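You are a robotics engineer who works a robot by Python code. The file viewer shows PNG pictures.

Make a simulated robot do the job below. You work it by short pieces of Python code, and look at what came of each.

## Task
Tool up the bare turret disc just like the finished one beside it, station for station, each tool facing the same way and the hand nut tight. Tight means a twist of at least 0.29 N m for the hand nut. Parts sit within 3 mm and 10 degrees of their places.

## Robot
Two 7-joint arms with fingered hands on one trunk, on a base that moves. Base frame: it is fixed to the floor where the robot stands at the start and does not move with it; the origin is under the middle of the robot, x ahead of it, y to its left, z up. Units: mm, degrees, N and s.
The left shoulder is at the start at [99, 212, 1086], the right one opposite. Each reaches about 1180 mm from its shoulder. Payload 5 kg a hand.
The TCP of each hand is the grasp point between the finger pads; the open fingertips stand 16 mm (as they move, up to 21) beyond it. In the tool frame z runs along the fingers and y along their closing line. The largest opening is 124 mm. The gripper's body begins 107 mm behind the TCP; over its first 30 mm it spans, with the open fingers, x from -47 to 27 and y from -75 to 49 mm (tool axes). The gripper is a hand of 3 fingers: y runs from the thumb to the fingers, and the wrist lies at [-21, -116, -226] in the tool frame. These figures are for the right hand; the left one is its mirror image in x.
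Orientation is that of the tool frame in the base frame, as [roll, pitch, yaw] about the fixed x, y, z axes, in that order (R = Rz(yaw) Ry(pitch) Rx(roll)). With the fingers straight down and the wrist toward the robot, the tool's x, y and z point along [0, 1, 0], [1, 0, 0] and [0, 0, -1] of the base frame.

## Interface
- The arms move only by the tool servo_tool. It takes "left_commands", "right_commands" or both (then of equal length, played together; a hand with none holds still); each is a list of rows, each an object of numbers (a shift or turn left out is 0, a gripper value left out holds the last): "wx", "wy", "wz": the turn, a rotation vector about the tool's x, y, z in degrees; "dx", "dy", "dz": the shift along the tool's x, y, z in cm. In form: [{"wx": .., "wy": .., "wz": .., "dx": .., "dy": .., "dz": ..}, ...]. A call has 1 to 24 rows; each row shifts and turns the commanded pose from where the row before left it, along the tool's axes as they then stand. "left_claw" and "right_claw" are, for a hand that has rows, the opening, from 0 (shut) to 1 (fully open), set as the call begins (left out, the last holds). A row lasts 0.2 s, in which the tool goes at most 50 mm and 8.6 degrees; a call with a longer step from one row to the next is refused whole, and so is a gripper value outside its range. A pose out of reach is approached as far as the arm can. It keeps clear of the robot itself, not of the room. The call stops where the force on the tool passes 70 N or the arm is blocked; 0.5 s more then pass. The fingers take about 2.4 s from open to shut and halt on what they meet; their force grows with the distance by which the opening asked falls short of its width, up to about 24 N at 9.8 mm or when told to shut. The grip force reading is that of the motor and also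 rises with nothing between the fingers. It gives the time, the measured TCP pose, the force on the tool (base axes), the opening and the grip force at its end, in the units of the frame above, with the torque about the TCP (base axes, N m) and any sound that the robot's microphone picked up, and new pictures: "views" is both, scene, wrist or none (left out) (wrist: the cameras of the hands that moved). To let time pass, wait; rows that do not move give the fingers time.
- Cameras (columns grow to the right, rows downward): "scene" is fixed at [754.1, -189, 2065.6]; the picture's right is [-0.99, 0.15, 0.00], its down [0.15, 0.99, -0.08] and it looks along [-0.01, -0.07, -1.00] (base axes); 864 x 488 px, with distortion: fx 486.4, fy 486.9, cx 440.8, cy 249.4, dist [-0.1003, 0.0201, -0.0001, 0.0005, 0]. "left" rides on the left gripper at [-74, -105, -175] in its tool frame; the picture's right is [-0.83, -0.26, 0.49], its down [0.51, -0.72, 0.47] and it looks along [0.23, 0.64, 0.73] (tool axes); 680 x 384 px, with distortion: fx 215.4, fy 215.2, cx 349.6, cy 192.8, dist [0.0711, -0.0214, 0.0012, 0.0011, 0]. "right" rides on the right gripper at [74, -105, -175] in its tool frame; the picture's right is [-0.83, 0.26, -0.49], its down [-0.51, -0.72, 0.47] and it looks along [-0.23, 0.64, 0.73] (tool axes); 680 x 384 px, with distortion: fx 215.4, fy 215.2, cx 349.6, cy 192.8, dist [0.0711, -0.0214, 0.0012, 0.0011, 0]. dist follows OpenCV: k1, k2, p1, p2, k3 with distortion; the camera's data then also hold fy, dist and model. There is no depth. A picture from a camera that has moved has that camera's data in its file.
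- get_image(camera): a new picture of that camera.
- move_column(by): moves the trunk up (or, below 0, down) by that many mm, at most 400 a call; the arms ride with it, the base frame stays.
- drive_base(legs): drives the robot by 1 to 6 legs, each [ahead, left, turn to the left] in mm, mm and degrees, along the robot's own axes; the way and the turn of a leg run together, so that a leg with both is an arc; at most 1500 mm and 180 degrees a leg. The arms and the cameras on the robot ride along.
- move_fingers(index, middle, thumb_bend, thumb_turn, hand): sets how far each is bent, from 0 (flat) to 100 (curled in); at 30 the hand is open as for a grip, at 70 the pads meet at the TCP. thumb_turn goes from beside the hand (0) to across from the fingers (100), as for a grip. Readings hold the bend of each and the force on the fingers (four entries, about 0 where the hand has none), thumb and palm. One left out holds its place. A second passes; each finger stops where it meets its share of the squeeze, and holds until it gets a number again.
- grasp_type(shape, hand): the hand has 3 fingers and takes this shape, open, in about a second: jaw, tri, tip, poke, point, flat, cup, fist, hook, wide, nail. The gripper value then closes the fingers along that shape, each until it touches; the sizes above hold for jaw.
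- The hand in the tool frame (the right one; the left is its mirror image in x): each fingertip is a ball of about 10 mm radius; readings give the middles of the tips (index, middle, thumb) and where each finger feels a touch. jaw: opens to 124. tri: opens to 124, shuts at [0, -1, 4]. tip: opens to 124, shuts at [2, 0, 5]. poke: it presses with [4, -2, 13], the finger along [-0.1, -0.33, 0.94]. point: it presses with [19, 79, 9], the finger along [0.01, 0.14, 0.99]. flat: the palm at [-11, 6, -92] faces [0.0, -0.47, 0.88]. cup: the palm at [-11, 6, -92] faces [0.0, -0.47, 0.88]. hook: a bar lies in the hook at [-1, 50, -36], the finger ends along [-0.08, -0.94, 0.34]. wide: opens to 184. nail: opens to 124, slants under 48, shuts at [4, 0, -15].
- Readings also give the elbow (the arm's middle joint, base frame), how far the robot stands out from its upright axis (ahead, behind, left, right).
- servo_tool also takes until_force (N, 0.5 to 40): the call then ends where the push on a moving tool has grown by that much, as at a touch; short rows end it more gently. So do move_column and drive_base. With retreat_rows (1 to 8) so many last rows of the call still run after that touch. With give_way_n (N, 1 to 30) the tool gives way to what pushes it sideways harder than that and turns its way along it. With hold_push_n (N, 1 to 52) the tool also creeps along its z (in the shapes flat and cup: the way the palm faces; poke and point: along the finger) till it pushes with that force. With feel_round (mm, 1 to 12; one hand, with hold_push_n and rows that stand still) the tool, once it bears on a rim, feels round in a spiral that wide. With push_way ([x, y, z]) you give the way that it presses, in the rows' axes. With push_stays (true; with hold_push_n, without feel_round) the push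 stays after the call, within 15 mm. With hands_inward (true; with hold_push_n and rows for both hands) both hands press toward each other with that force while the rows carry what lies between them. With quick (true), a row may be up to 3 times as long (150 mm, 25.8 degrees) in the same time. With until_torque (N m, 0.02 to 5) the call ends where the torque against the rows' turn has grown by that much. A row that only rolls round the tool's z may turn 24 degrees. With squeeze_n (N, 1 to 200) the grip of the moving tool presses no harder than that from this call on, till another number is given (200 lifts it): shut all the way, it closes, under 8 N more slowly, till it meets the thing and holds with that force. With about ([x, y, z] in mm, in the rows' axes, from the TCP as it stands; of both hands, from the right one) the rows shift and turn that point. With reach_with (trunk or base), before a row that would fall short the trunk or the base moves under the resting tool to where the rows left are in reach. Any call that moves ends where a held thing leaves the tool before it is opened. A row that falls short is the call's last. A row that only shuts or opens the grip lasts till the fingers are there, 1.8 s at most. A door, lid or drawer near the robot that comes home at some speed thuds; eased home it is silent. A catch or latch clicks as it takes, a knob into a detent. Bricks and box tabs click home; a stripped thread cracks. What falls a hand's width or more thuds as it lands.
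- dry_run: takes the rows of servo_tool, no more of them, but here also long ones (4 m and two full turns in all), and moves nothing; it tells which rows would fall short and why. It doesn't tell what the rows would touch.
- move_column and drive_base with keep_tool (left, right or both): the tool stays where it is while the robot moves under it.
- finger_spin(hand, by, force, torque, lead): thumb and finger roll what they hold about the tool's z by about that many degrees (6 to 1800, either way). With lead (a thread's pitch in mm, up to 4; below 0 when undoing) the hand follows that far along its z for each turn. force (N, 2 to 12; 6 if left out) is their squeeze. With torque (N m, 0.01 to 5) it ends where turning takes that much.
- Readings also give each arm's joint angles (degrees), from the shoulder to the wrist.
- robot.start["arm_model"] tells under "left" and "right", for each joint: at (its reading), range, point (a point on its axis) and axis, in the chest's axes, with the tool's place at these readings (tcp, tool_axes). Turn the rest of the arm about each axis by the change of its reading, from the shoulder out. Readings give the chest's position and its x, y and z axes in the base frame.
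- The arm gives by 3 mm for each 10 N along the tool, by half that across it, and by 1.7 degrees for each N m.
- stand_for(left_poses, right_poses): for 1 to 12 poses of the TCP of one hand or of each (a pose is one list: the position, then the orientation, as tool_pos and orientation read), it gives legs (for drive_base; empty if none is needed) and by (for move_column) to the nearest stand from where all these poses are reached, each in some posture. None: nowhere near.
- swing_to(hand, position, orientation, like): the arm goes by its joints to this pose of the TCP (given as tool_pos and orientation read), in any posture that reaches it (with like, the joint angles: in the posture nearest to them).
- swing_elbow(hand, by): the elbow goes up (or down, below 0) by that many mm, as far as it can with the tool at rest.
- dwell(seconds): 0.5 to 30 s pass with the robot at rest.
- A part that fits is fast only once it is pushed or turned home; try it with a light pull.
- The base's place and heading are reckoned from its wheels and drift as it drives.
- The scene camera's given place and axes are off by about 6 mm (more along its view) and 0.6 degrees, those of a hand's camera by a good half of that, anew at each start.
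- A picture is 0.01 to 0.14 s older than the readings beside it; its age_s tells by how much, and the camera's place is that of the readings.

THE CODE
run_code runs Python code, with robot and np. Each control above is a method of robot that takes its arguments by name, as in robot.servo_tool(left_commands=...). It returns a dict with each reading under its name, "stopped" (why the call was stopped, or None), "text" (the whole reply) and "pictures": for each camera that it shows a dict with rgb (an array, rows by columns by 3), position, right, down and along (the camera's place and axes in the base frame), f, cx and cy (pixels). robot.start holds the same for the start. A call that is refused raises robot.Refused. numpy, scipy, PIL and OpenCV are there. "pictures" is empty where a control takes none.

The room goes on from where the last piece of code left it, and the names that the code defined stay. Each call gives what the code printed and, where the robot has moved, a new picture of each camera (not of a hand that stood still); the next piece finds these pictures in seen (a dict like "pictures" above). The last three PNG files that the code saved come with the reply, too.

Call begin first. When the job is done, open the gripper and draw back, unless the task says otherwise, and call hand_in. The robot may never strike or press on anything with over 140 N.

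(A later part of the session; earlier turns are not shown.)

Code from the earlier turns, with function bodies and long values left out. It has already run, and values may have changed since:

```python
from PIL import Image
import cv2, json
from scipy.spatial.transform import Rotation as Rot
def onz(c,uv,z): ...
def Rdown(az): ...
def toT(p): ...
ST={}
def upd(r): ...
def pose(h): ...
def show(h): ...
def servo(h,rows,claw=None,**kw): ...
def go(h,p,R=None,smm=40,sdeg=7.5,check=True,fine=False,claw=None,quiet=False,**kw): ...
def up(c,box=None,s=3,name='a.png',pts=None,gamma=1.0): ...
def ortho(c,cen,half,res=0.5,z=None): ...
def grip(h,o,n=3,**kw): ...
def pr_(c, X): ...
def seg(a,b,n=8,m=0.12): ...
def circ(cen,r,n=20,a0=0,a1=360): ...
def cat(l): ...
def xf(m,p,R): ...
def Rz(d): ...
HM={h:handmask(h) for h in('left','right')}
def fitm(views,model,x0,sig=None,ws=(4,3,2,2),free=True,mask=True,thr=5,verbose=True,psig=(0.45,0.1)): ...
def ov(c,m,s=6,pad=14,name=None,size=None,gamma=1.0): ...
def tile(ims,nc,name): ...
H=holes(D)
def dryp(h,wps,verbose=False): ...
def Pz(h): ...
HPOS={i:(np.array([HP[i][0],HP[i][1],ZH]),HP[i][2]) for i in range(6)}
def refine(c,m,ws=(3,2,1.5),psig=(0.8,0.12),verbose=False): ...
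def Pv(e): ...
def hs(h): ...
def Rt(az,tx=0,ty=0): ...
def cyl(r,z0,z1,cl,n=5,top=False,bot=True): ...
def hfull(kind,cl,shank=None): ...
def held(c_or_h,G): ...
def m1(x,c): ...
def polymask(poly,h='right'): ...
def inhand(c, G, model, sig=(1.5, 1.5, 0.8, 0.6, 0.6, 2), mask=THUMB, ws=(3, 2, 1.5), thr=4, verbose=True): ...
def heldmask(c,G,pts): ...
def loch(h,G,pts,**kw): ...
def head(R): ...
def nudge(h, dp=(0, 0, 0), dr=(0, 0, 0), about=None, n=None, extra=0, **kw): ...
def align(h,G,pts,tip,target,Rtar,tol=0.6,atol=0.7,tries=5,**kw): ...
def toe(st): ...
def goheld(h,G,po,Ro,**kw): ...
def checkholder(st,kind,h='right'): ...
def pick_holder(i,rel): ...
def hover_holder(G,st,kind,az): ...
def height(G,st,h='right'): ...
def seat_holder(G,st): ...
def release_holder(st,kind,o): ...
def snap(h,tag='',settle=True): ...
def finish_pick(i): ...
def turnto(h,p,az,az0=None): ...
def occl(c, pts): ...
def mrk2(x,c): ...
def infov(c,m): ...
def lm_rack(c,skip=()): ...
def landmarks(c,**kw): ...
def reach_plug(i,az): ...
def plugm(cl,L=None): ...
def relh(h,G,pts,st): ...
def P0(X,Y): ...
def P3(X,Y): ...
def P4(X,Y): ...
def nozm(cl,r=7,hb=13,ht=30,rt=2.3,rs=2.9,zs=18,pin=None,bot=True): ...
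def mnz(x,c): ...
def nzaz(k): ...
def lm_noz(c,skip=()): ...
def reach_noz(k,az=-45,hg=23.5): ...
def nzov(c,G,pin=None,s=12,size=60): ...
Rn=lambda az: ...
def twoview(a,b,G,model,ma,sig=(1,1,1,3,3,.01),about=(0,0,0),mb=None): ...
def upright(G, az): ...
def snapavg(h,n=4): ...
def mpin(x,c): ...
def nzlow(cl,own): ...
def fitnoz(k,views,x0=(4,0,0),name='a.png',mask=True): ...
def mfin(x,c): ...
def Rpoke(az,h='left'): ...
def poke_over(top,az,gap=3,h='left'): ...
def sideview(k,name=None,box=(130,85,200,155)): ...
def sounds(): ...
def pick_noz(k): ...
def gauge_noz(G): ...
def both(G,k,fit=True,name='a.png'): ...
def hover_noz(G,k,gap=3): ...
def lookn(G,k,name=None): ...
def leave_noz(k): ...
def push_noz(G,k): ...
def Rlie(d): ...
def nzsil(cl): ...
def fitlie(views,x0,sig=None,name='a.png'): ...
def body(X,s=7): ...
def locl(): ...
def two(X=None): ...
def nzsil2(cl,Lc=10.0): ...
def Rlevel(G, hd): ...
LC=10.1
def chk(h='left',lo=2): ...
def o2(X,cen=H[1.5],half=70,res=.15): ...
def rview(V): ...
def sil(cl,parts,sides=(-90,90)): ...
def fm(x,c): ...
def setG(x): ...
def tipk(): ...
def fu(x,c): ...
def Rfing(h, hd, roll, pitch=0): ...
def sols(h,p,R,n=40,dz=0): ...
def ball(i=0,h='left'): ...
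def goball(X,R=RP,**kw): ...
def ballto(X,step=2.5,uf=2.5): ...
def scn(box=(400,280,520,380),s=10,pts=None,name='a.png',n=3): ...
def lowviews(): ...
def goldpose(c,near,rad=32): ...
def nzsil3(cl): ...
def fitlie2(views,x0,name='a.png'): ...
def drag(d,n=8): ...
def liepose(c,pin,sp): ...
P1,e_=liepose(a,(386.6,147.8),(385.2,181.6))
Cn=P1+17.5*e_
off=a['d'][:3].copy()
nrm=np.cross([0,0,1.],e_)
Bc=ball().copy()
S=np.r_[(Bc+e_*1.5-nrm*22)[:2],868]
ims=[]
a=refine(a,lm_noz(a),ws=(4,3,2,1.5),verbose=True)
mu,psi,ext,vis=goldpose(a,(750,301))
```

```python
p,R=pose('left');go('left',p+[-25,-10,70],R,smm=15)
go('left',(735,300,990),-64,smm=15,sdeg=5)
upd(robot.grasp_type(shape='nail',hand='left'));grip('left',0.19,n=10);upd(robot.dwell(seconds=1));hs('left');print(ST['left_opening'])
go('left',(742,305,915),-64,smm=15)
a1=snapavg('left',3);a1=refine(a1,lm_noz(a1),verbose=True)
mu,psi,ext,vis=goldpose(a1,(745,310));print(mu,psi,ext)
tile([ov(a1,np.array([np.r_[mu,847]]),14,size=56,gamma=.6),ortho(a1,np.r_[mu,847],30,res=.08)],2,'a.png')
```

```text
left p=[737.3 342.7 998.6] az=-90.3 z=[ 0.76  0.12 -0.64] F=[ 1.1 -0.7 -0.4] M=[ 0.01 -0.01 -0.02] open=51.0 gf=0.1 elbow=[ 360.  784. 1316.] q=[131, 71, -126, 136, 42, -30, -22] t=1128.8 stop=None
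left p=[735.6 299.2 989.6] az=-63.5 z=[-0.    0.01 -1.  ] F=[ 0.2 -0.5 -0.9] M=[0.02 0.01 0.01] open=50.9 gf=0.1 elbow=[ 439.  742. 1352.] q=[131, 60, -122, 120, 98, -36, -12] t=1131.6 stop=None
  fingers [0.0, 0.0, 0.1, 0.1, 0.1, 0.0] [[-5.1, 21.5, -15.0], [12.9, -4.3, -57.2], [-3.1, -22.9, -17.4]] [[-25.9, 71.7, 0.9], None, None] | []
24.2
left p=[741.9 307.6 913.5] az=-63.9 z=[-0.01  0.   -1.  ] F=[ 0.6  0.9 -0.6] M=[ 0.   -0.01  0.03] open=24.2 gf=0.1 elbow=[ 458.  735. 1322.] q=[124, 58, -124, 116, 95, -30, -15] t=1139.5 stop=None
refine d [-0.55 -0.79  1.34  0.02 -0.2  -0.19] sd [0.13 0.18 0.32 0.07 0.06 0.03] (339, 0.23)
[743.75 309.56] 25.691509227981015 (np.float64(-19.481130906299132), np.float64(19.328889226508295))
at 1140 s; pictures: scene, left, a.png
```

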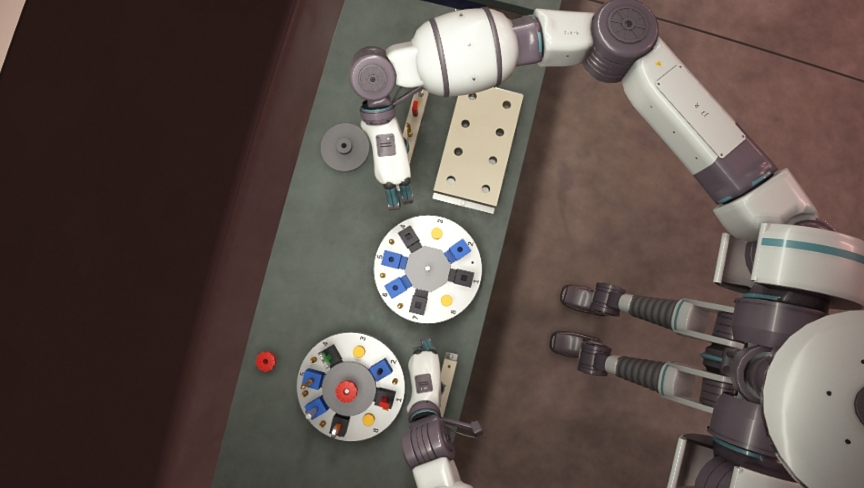

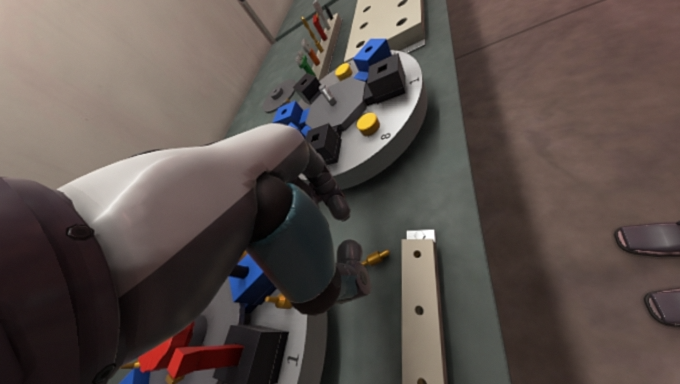

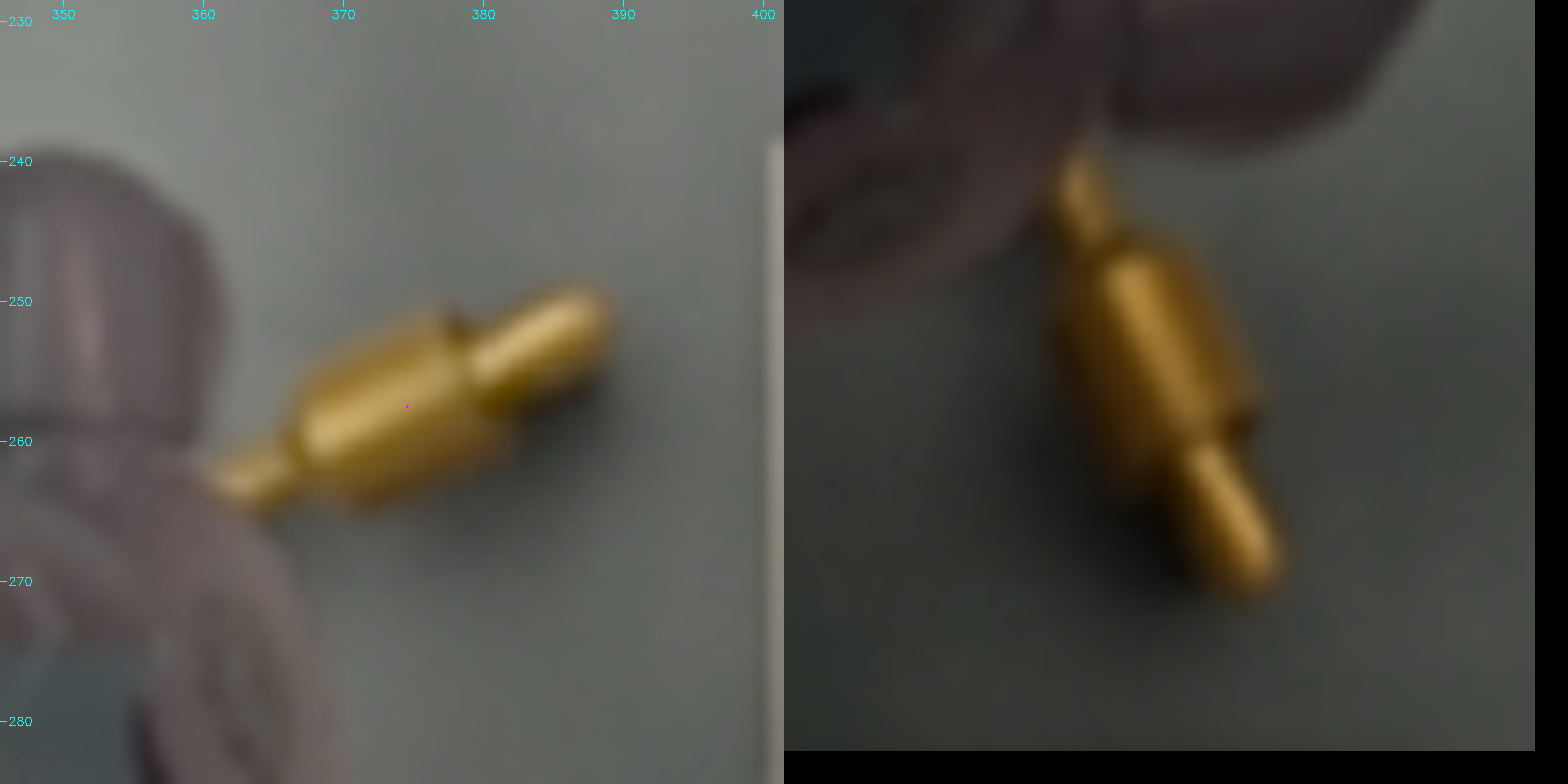

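```python
Bb=np.array([737.7,306.9,847.]);Rg=Rdown(-63)
tg=Bb-Rg@[-12.8,-1.2,0];tg[2]=0
def centre(h,tg,R,lm,tol=0.7,ztol=1.5,n=4):
    for j in range(n):
        c=snap(h);e=refine(c,lm(c));err=np.array(tg)-e['pose'][0];print('  err',err.round(2),e['q'])
        if (np.linalg.norm(err[:2])<tol and abs(err[2])<ztol) or j==n-1:break
        nudge(h,err*.75,extra=1)
    return e
go('left',tg+[0,0,862],Rg,smm=8,until_force=3)
e=centre('left',tg+[0,0,858],Rg,lm_noz,tol=1.2,ztol=3,n=3)
r=nudge('left',(0,0,-16),n=8,until_force=2.5);show('left');hs('left')
if not r['stopped']:
    e=centre('left',tg+[0,0,841],Rg,lm_noz,tol=0.9,ztol=2)
    r=nudge('left',(0,0,-8),n=8,until_force=3);show('left');hs('left')
c=snap('left');e=refine(c,lm_noz(c));print(e['pose'][1].T@(Bb-e['pose'][0]))
ov(e,xf(nzsil2(Rlie(203.3).T@(e['position']-Bb),10),Bb,Rlie(203.3)),12,size=64,gamma=.6,name='a.png');
```

```text
left p=[748.2 310.4 862.8] az=-63.0 z=[ 0. -0. -1.] F=[-1.  -0.6  0. ] M=[-0.02 -0.01 -0.01] open=24.2 gf=0.2 elbow=[ 467.  728. 1290.] q=[117, 57, -121, 113, 90, -27, -14] t=1142.5 stop=None
  err [ 1.09  1.79 -6.39] (391, 0.21)
  err [-0.08 -0.22 -1.43] (368, 0.22)
left p=[749.1 312.4 841.2] az=-63.0 z=[ 0. -0. -1.] F=[ 0.6  0.3 -0.1] M=[ 0.02 -0.01  0.  ] open=24.2 gf=0.0 elbow=[ 469.  729. 1281.] q=[116, 56, -123, 112, 90, -25, -14] t=1146.0 stop=None
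  fingers [0.1, 0.0, 0.1, 0.0, 0.0, 0.1] [[-5.1, 21.5, -15.0], [12.9, -4.3, -57.2], [-3.1, -22.9, -17.4]] [[-25.9, 71.7, 0.9], None, None] | []
  err [ 0.09 -0.23 -2.85] (323, 0.22)
  err [ 0.01 -0.05 -0.74] (320, 0.24)
left p=[749.1 311.9 834. ] az=-63.0 z=[ 0.   -0.01 -1.  ] F=[0.5 0.2 1.6] M=[-0.01 -0.   -0.06] open=24.3 gf=0.1 elbow=[ 476.  724. 1277.] q=[116, 56, -123, 111, 90, -24, -14] t=1149.7 stop=stopped in row 8 (left hand): the force on the tool changed by as much as was asked; the commanded pose now lies on the row's line, as far along as the tool got
  fingers [1.6, 0.0, 0.0, 0.0, 0.0, 0.1] [[-5.1, 21.5, -15.0], [12.9, -4.3, -57.2], [-3.1, -22.9, -17.4]] [[-10.0, 15.9, -4.6], None, None] | ["stopped in row 8 (left hand): the force on the tool changed by as much as was asked; the commanded pose now lies on the row's line, as far along as the tool got"]
[-12.66  -1.55  -9.86]
at 1150 s; pictures: scene, left, a.png
```

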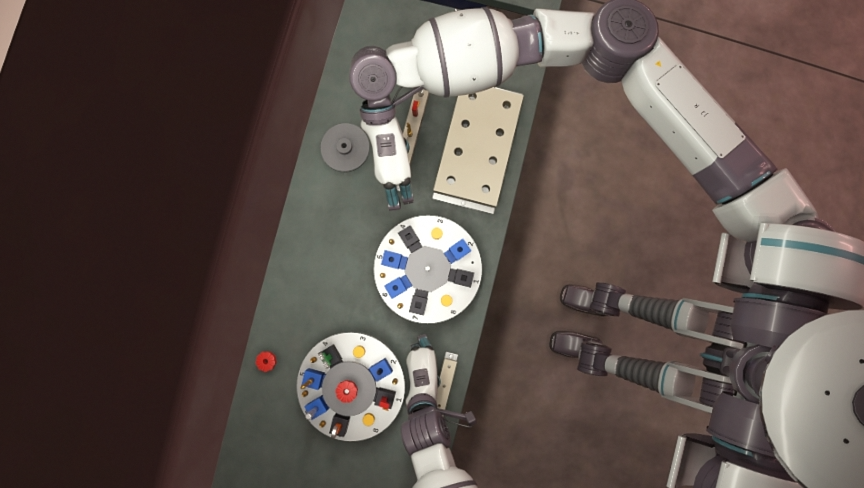

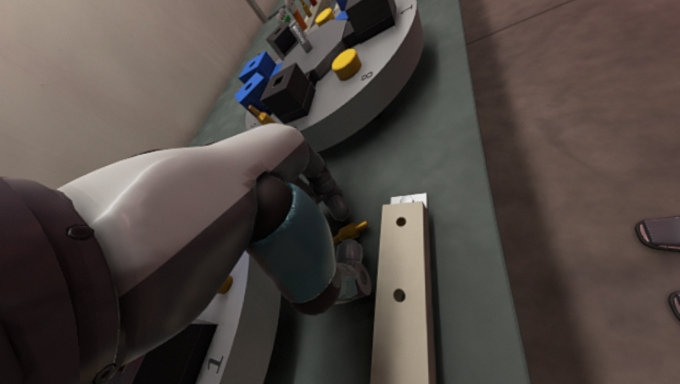

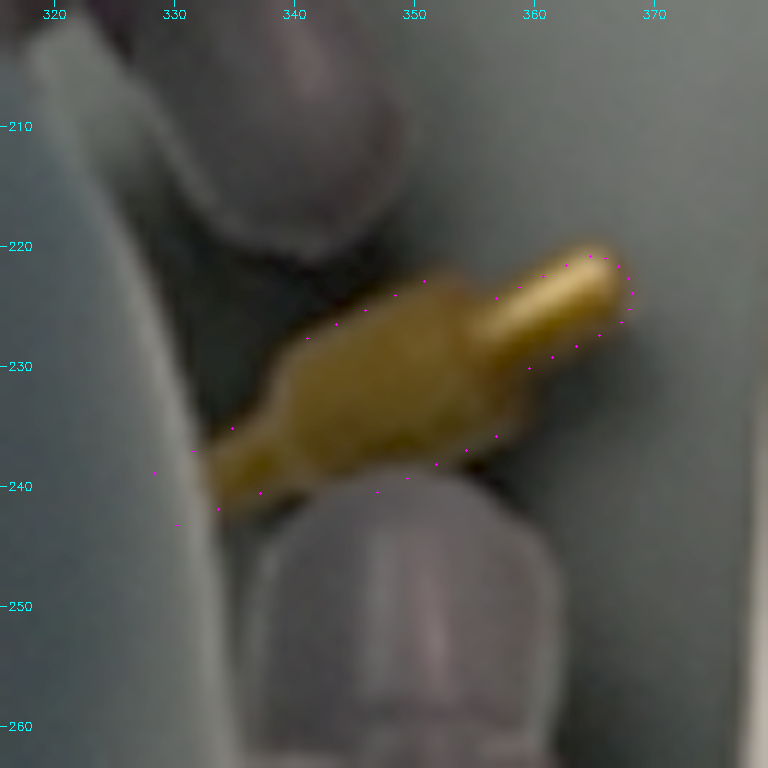

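```python
servo('left',[{}]*6,claw=0,squeeze_n=5,hold_push_n=3);show('left');hs('left')
ims=[up(snap('left'),(315,195,385,265),9,None,None,.6)]
servo('left',[{'dz':-.8}]*2+[{}]);show('left');hs('left')
upd(robot.dwell(seconds=2));hs('left')
a=snapavg('left',3);ims.append(up(a,(315,195,385,265),9,None,None,.6));tile(ims,2,'a.png')
```

```text
left p=[749.8 312.1 834. ] az=-63.0 z=[ 0.   -0.01 -1.  ] F=[-0.9  0.9  3.1] M=[-0.02  0.05  0.02] open=7.5 gf=5.1 elbow=[ 476.  724. 1277.] q=[116, 56, -122, 111, 90, -24, -14] t=1152.3 stop=None
  fingers [6.1, 0.0, 0.1, 0.1, 4.3, 0.1] [[-6.1, 11.1, -14.2], [13.3, -4.1, -67.8], [-3.2, -17.3, -17.2]] [[-7.7, 5.0, -11.0], None, [-3.1, -9.6, -13.9]] | []
left p=[750.2 311.6 848.8] az=-63.0 z=[ 0.01 -0.01 -1.  ] F=[-0.4  0.4  0.5] M=[-0.01 -0.06 -0.01] open=6.8 gf=5.1 elbow=[ 471.  728. 1287.] q=[116, 57, -122, 112, 90, -26, -14] t=1153.6 stop=None
  fingers [3.2, 0.0, 0.0, 0.0, 3.0, 0.1] [[-6.2, 11.2, -14.8], [13.3, -4.1, -67.8], [-3.2, -17.3, -17.2]] [[-5.7, 3.5, -12.7], None, [-3.0, -8.3, -13.0]] | []
  fingers [4.0, 0.0, 0.1, 0.0, 4.2, 0.1] [[-6.3, 11.0, -14.9], [13.3, -4.1, -67.8], [-3.8, -16.4, -16.9]] [[-6.6, 4.4, -13.2], None, [-4.9, -7.8, -13.6]] | []
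at 1156 s; pictures: scene, left, a.png
```

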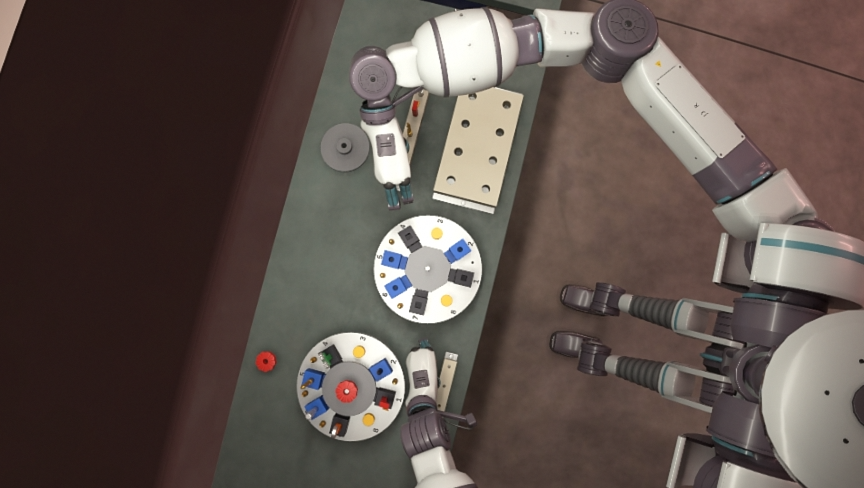

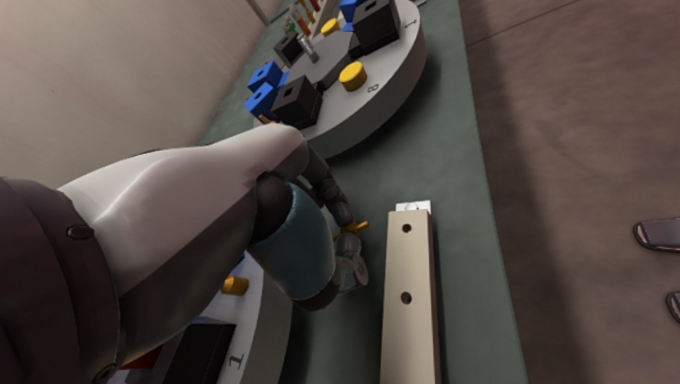

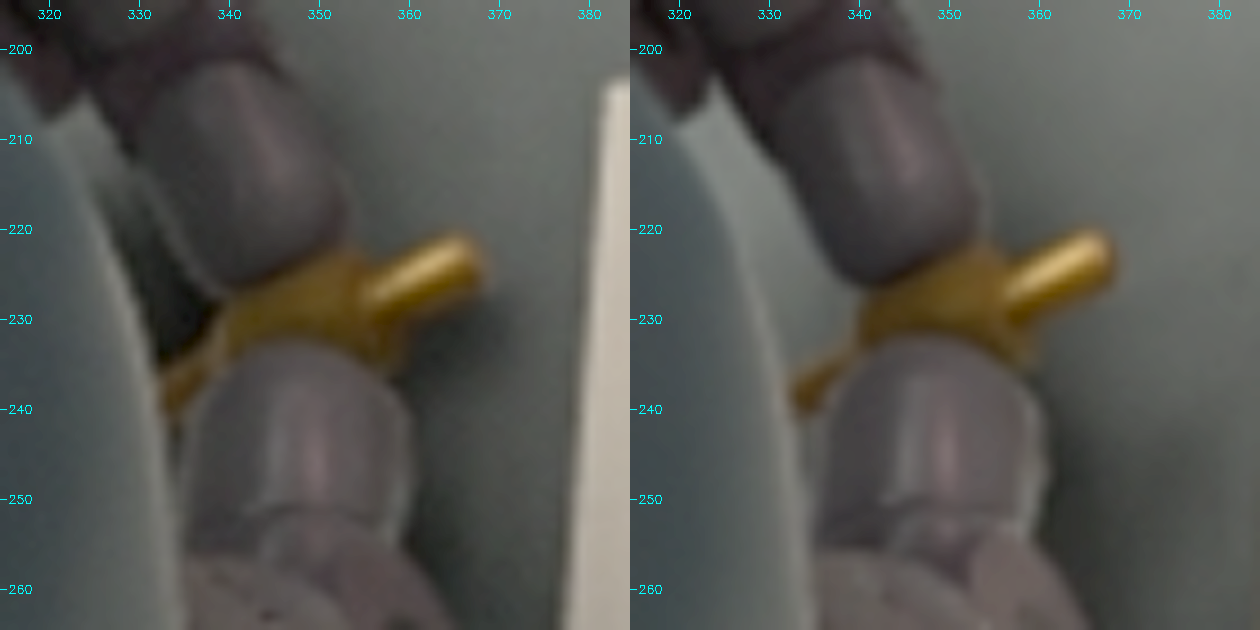

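```python
def mkG(p,ax):
    ax=np.array(ax,float);ax/=np.linalg.norm(ax);yy=np.cross(ax,[0,0,-1.]);yy/=np.linalg.norm(yy)
    return (np.array(p,float),np.c_[np.cross(yy,ax),yy,ax])
Gl=mkG((-13.3,-2.0,-11.3),(0.997,0.07,0.0));Rh=Rlevel(Gl,23)
tg=H[1.5]+[0,0,56]-Rh@Gl[0]
wps=[((745,305,920),-63),((745,290,1010),-63),((800,180,1040),-40),((850,120,1040),0),((760,70,1040),Rh),(tg+[0,0,20],Rh),(tg,Rh),(tg-[0,0,54],Rh)]
print(dryp('left',wps))
for p,R in wps[:-1]:
    go('left',p,R,smm=15,sdeg=4,quiet=True);chk()
show('left');hs('left')
```

```text
every row is in reach
   ff [4.1, 0.0, 0.1, 0.0, 4.2, 0.0] 6.8
   ff [4.0, 0.0, 0.0, 0.0, 4.1, 0.0] 6.8
   ff [4.0, 0.0, 0.1, 0.0, 4.2, 0.0] 6.8
   ff [3.9, 0.0, 0.0, 0.0, 3.9, 0.1] 6.8
   ff [3.9, 0.1, 0.1, 0.0, 4.1, 0.1] 6.8
   ff [3.9, 0.0, 0.0, 0.1, 4.1, 0.0] 6.8
   ff [3.8, 0.1, 0.0, 0.1, 4.0, 0.0] 6.8
left p=[714.3  49.1 972.5] az=-67.2 z=[ 0.92  0.39 -0.  ] F=[-0.1 -0.5  0.6] M=[0.01 0.01 0.01] open=6.8 gf=5.2 elbow=[ 646.  423. 1172.] q=[102, 13, -126, 126, -28, -108, 26] t=1173.3 stop=None
  fingers [3.8, 0.1, 0.0, 0.1, 4.0, 0.0] [[-6.3, 11.0, -14.9], [13.3, -4.1, -67.8], [-3.8, -16.4, -16.9]] [[-5.4, 4.0, -11.8], None, [-3.3, -8.1, -12.8]] | []
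at 1173 s; pictures: scene, left
```

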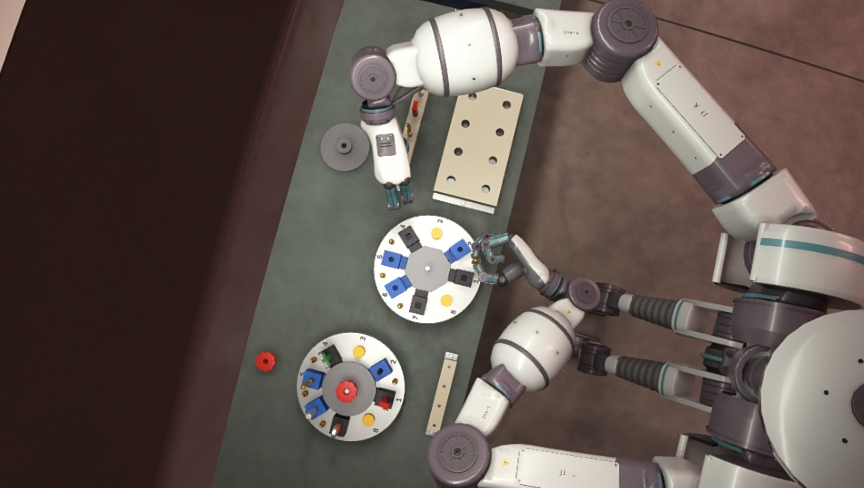

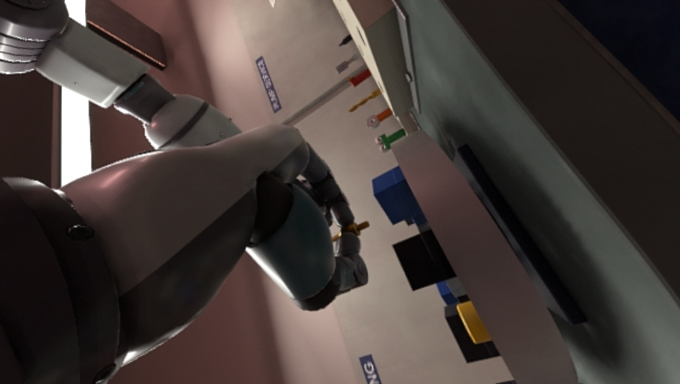

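```python
VC=((805,135,990),Rt(112,-8));VD=((785,195,1000),Rt(155,-20))
def rview2(V,move=True):
    if move:go('right',*V,smm=25,quiet=True)
    b=snapavg('right',3)
    pl,Rl=pose('left');uv=pr_(b,np.array([[x,y,z] for x in(-22,32) for y,z in((-55,-30),(-55,-110),(75,-30),(75,-110),(-15,-2),(35,-4))])@Rl.T+pl)
    m=np.zeros((384,680),np.uint8);cv2.fillConvexPoly(m,cv2.convexHull(uv.astype(np.int32)),1);b['mask']=(m>0)|HM['right']
    return refine(b,landmarks(b),verbose=True)
go('right',(850,100,1040),Rt(110,-10),smm=25,quiet=True)
b1=rview2(VC);b2=rview2(VD);show('right');print(b1['position'],b2['position'])
upd(robot.dwell(seconds=.5));po,Ro=held('left',Gl);print(po-H[1.5])
tile([ov(c,cat([xf(nzsil2(Ro.T@(c['position']-po),LC),po,Ro),circ(po+Ro@[0,0,30.1],2.05,8)]),14,size=56,gamma=.7) for c in(b1,b2)],2,'a.png')
```

```text
refine d [-0.62 -0.07  0.25 -0.    0.    0.02] sd [0.19 0.17 0.32 0.11 0.11 0.07] (67, 0.17)
refine d [-0.27  0.36 -0.03 -0.02 -0.06 -0.08] sd [0.15 0.15 0.23 0.08 0.09 0.06] (226, 0.27)
right p=[ 785.4  195.2 1001.3] az=154.9 z=[-0.31  0.14 -0.94] F=[-0.7  0.4  0.2] M=[-0.01 -0.01  0.  ] open=31.0 gf=0.1 elbow=[ 658. -182. 1207.] q=[103, 17, -87, 67, 137, -100, -101] t=1179.1 stop=None
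[ 780.95  -14.15 1147.58] [ 896.54   57.83 1129.69]
[ 0.39 -0.8  58.31]
at 1180 s; pictures: scene, right, a.png
```

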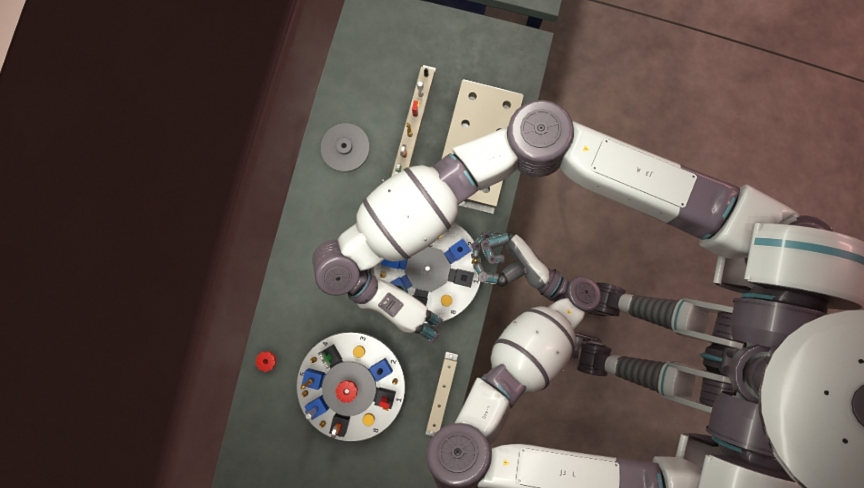

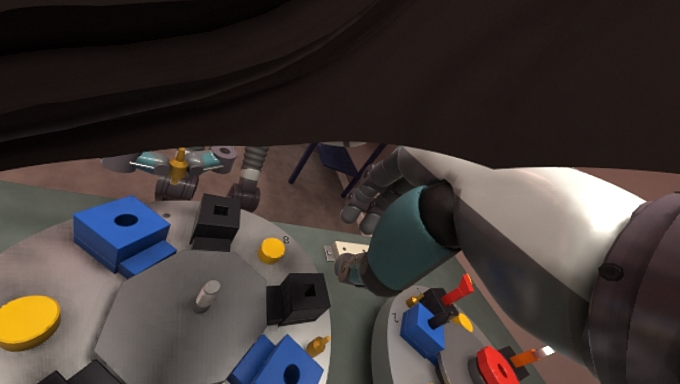

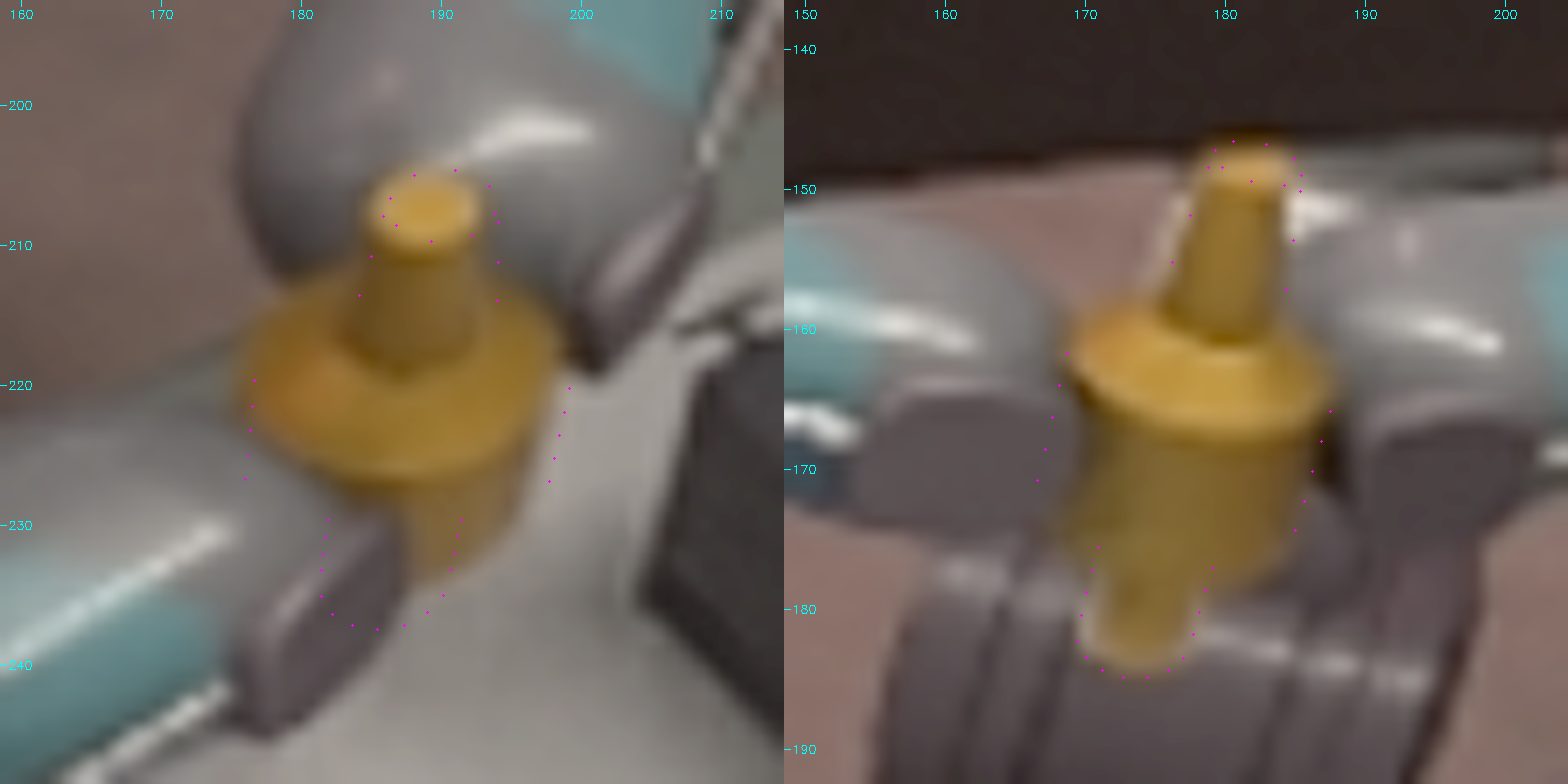

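```python
HB=[15.0,6.3]
def nmod(cl,front,hb,rb):
    an=np.degrees(np.arctan2(cl[1],cl[0]));l=[circ((0,0,30.1),2.05,10)]
    for s in(-90,90):Q=Rz(an+s);l.append(seg(Q@[2.65,0,21],Q@[2.1,0,29],3))
    l.append(circ((0,0,hb),rb,10,an-100,an+110))
    if front:
        l.append(circ((0,0,0),rb,3,an+35,an+90))
        for s in(-90,90):Q=Rz(an+s);l.append(seg(Q@[2.7,0,-LC],Q@[2.7,0,-6.5],2))
    else:
        Q=Rz(an+90);l+=[seg(Q@[rb,0,0],Q@[rb,0,hb],4),circ((0,0,0),rb,4,an+15,an+90)]
    return cat(l)
def fm2(x,c):
    R=Rot.from_rotvec(np.radians([-x[4],x[3],0])).as_matrix();p=po+x[:3]
    return xf(nmod(c['position']-p,c['position'][1]>40,*(x[5:7] if len(x)>5 else HB)),p,R)
x,_=fitm([b1,b2],fm2,[-.3,-.5,0,0,0,15.5,6.3],sig=[2,2,1,3,3,1.5,.3],free=False,mask=False,ws=(2.5,1.8,1.2),thr=3)
HB=list(x[5:7])
print('pin tip rel',(po+x[:3]+np.r_[-np.radians(x[3:5])*LC,-13]-H[1.5]).round(2))
tile([ov(c,fm2(x,c),14,size=56,gamma=.7) for c in(b1,b2)],2,'a.png')
Gk=setG(x);pk_,Rk_=held('left',Gk)
zf=pose('left')[0][2]-5;cen=pk_+Rk_@[0,0,zf-pk_[2]]
im=ortho(b1,cen,60,res=.125);im=np.ascontiguousarray((255*(im/255.)**.7).astype(np.uint8))
for k in(1,2):
    Q=Rz(180+45*(k-1)+.62);X=np.array([[21,18,0],[21,-18,0],[-20,-18,0],[-20,18,0]])@Q.T+H[k]
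    cv2.polylines(im,[o2(X,H[1.5],60,.125).astype(np.int32)],True,(255,0,255),1)
Image.fromarray(im).save('b.png');print({k:np.round(v,1) for k,v in HPOS.items() if k in('s1','s2')},H[1],H[2])
```

```text
fit [-0.78 -0.22 -0.97  0.32  0.07 14.2   6.29] sd [0.3  0.16 0.31 0.75 0.43 0.35 0.12] n 67 med|r| 0.22
pin tip rel [-0.44 -1.02 44.34]
Traceback (most recent call last):
  File "code145", line 26, in <module>
    Image.fromarray(im).save('b.png');print({k:np.round(v,1) for k,v in HPOS.items() if k in('s1','s2')},H[1],H[2])
                                               ~~~~~~~~^^^^^
ValueError: setting an array element with a sequence. The requested array has an inhomogeneous shape after 1 dimensions. The detected shape was (2,) + inhomogeneous part.
at 1180 s; pictures: a.png, b.png
```

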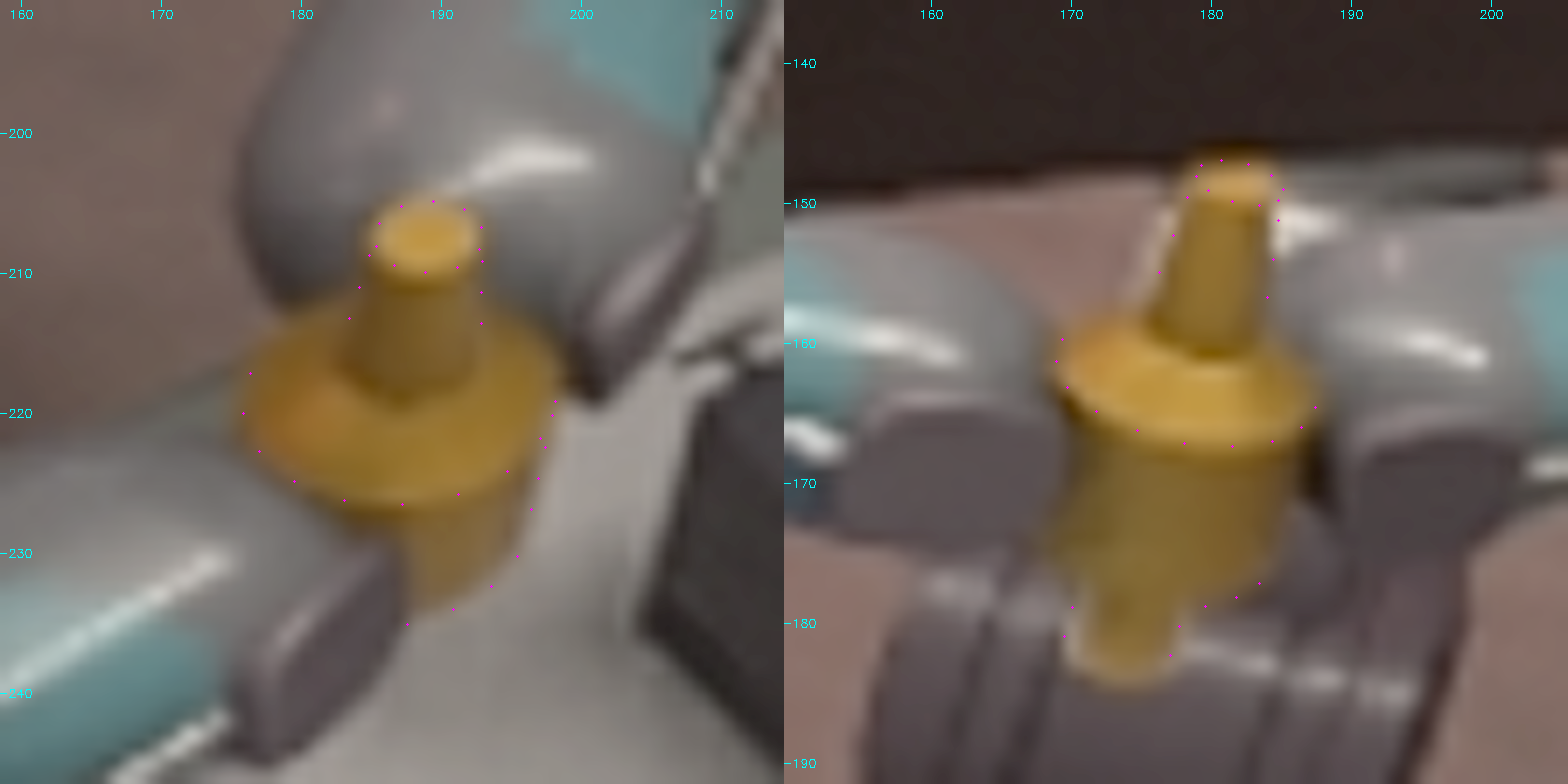

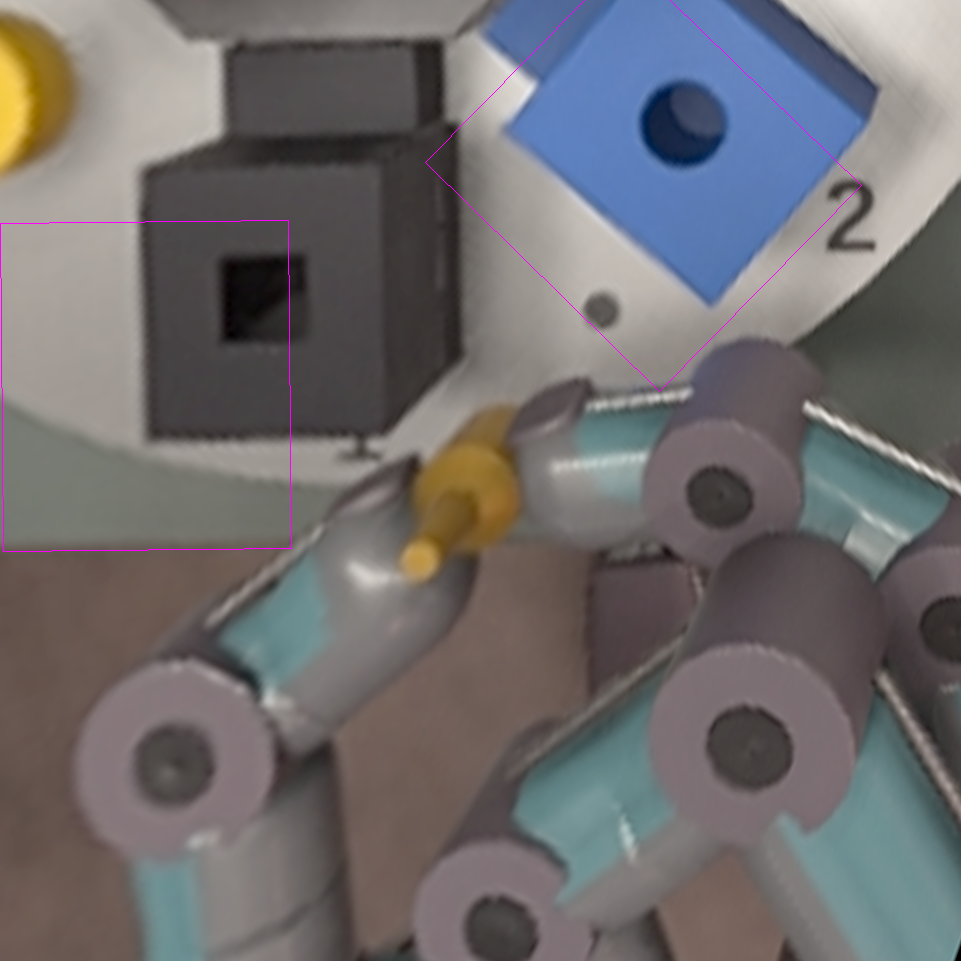

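```python
def tipk():
    p,R=held('left',Gk);return p+R@[0,0,-13]-H[1.5],np.degrees(R[:2,2])
def tipto(t1,step=2,uf=2.5,lev=False):
    t,tl=tipk();d=np.array(t1,float)-t
    r=nudge('left',d,(tl[1],-tl[0],0) if lev else (0,0,0),about=H[1.5]+t,n=int(min(22,max(2,np.linalg.norm(d)/step))),extra=1,until_force=uf)
    t,tl=tipk();print('tip',t.round(2),tl.round(1),'F',toT(ST['left_wrist_force']).round(1),ST['left_finger forces'],(r['stopped'] or '')[:20],[s for s in sounds() if 'heard' in s]);return r
out=-np.array([np.cos(np.radians(23)),np.sin(np.radians(23)),0])
tipto(out*8+[0,0,38],lev=True);r=tipto(out*8+[0,0,20]);
if not r['stopped']:r=tipto(out*8+[0,0,4])
if not r['stopped']:r=tipto(out*2+[0,0,4],1.5)
def meas(order=1):
    global b1,b2,po,Ro,Gk
    if order:b2=rview2(VD,False);b1=rview2(VC)
    else:b1=rview2(VC,False);b2=rview2(VD)
    upd(robot.dwell(seconds=.5));po,Ro=held('left',Gk);tl=np.degrees(Ro[:2,2])
    x,_=fitm([b1,b2],fm2,[0,0,0,*tl],sig=[1.2,1.2,.7,1,1],free=False,mask=False,ws=(2,1.5,1.2),thr=3)
    tile([ov(c,cat([fm2(x,c),circ(H[1.5],2.9,10)]),14,size=56,gamma=.7) for c in(b1,b2)],2,'a.png')
    Gk=setG(x);print('tip',tipk())
meas()
```

```text
tip [-7.9  -3.41 37.24] [-0.1 -0. ] F [ 0.6 -0.5 -0.8] [3.8, 0.1, 0.0, 0.0, 3.9, 0.1]  []
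tip [-6.77 -3.24 20.54] [-0.1 -0. ] F [-0.3  0.1 -0.3] [3.8, 0.1, 0.0, 0.0, 3.9, 0.0]  []
tip [-8.99 -2.86  2.24] [-0.1 -0. ] F [ 0.5 -0.7 -0.2] [3.7, 0.1, 0.0, 0.0, 3.9, 0.0]  []
tip [-3.63 -1.17  4.84] [-0.1 -0. ] F [-0.6 -0.4 -1. ] [4.7, 0.0, 0.0, 0.1, 4.3, 0.0] stopped in row 5 (le []
refine d [-0.25  0.31  0.03 -0.05 -0.06 -0.07] sd [0.15 0.15 0.22 0.09 0.09 0.06] (197, 0.25)
refine d [-0.01  0.33 -0.6  -0.02  0.07 -0.09] sd [0.13 0.13 0.17 0.09 0.09 0.05] (224, 0.2)
fit [ 2.22  0.2   0.39  0.21 -0.79] sd [0.24 0.16 0.3  0.56 0.4 ] n 67 med|r| 0.21
tip (array([-1.49, -0.8 ,  5.24]), array([ 0.21, -0.79]))
at 1190 s; pictures: scene, right, left, a.png
```

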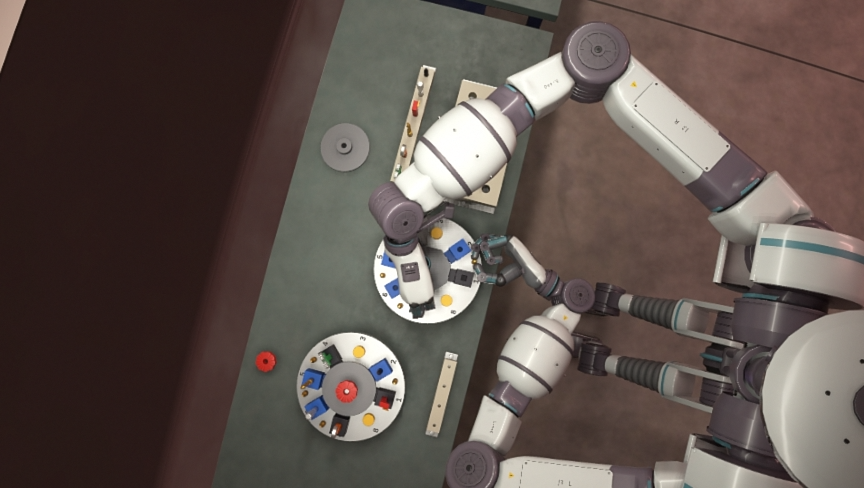

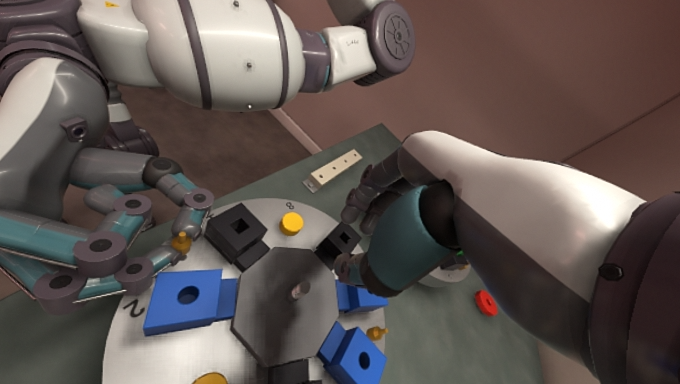

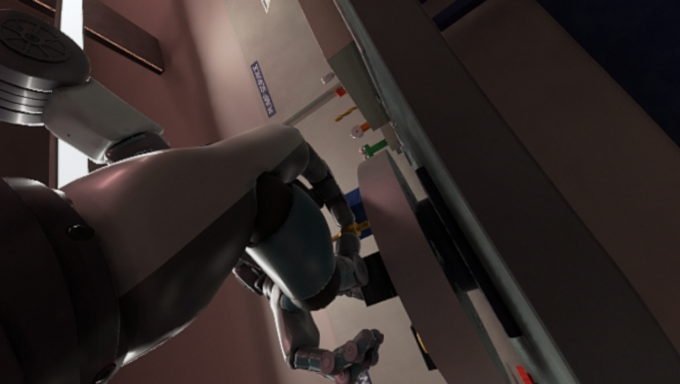

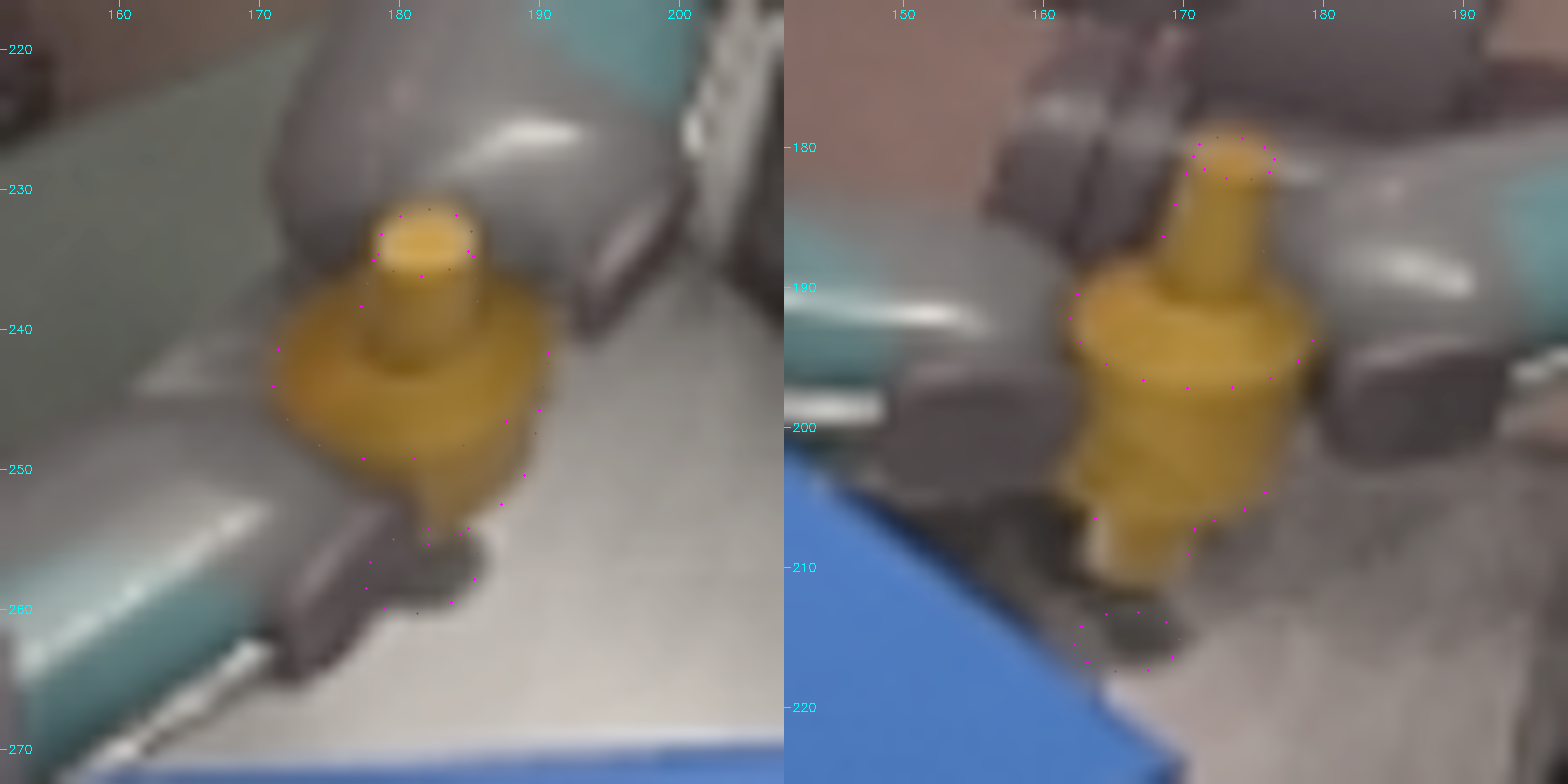

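```python
h1=onz(b1,(182.2,256.8),900.7)-H[1.5];h2=onz(b2,(166.6,214.7),900.7)-H[1.5];print(h1,h2)
hs('left');show('left')
zf=pose('left')[0][2]-5
im=ortho(b1,(H[1.5][0],H[1.5][1],zf),50,res=.1);im=np.ascontiguousarray((255*(im/255.)**.7).astype(np.uint8))
for k in(1,2):
    Q=Rz(180+45*(k-1)+.62);X=np.array([[21,18,0],[21,-18,0],[-20,-18,0],[-20,18,0]])@Q.T+H[k]
    cv2.polylines(im,[o2(X,H[1.5],50,.1).astype(np.int32)],True,(255,0,255),1)
Image.fromarray(im).save('b.png')
```

```text
[-0.15  0.5   0.02] [-0.96  0.24  0.02]
  fingers [4.7, 0.0, 0.0, 0.0, 4.2, 0.1] [[-6.3, 11.0, -14.9], [13.3, -4.1, -67.8], [-3.8, -16.4, -16.9]] [[-5.3, 5.6, -12.0], None, [-4.2, -7.9, -13.9]] | []
left p=[710.9  48.6 933. ] az=-67.3 z=[0.92 0.39 0.01] F=[-1.   0.3 -0.3] M=[0.01 0.   0.01] open=6.7 gf=5.2 elbow=[ 588.  476. 1057.] q=[85, 20, -114, 122, -42, -97, 15] t=1189.8 stop=None
at 1190 s; pictures: b.png
```

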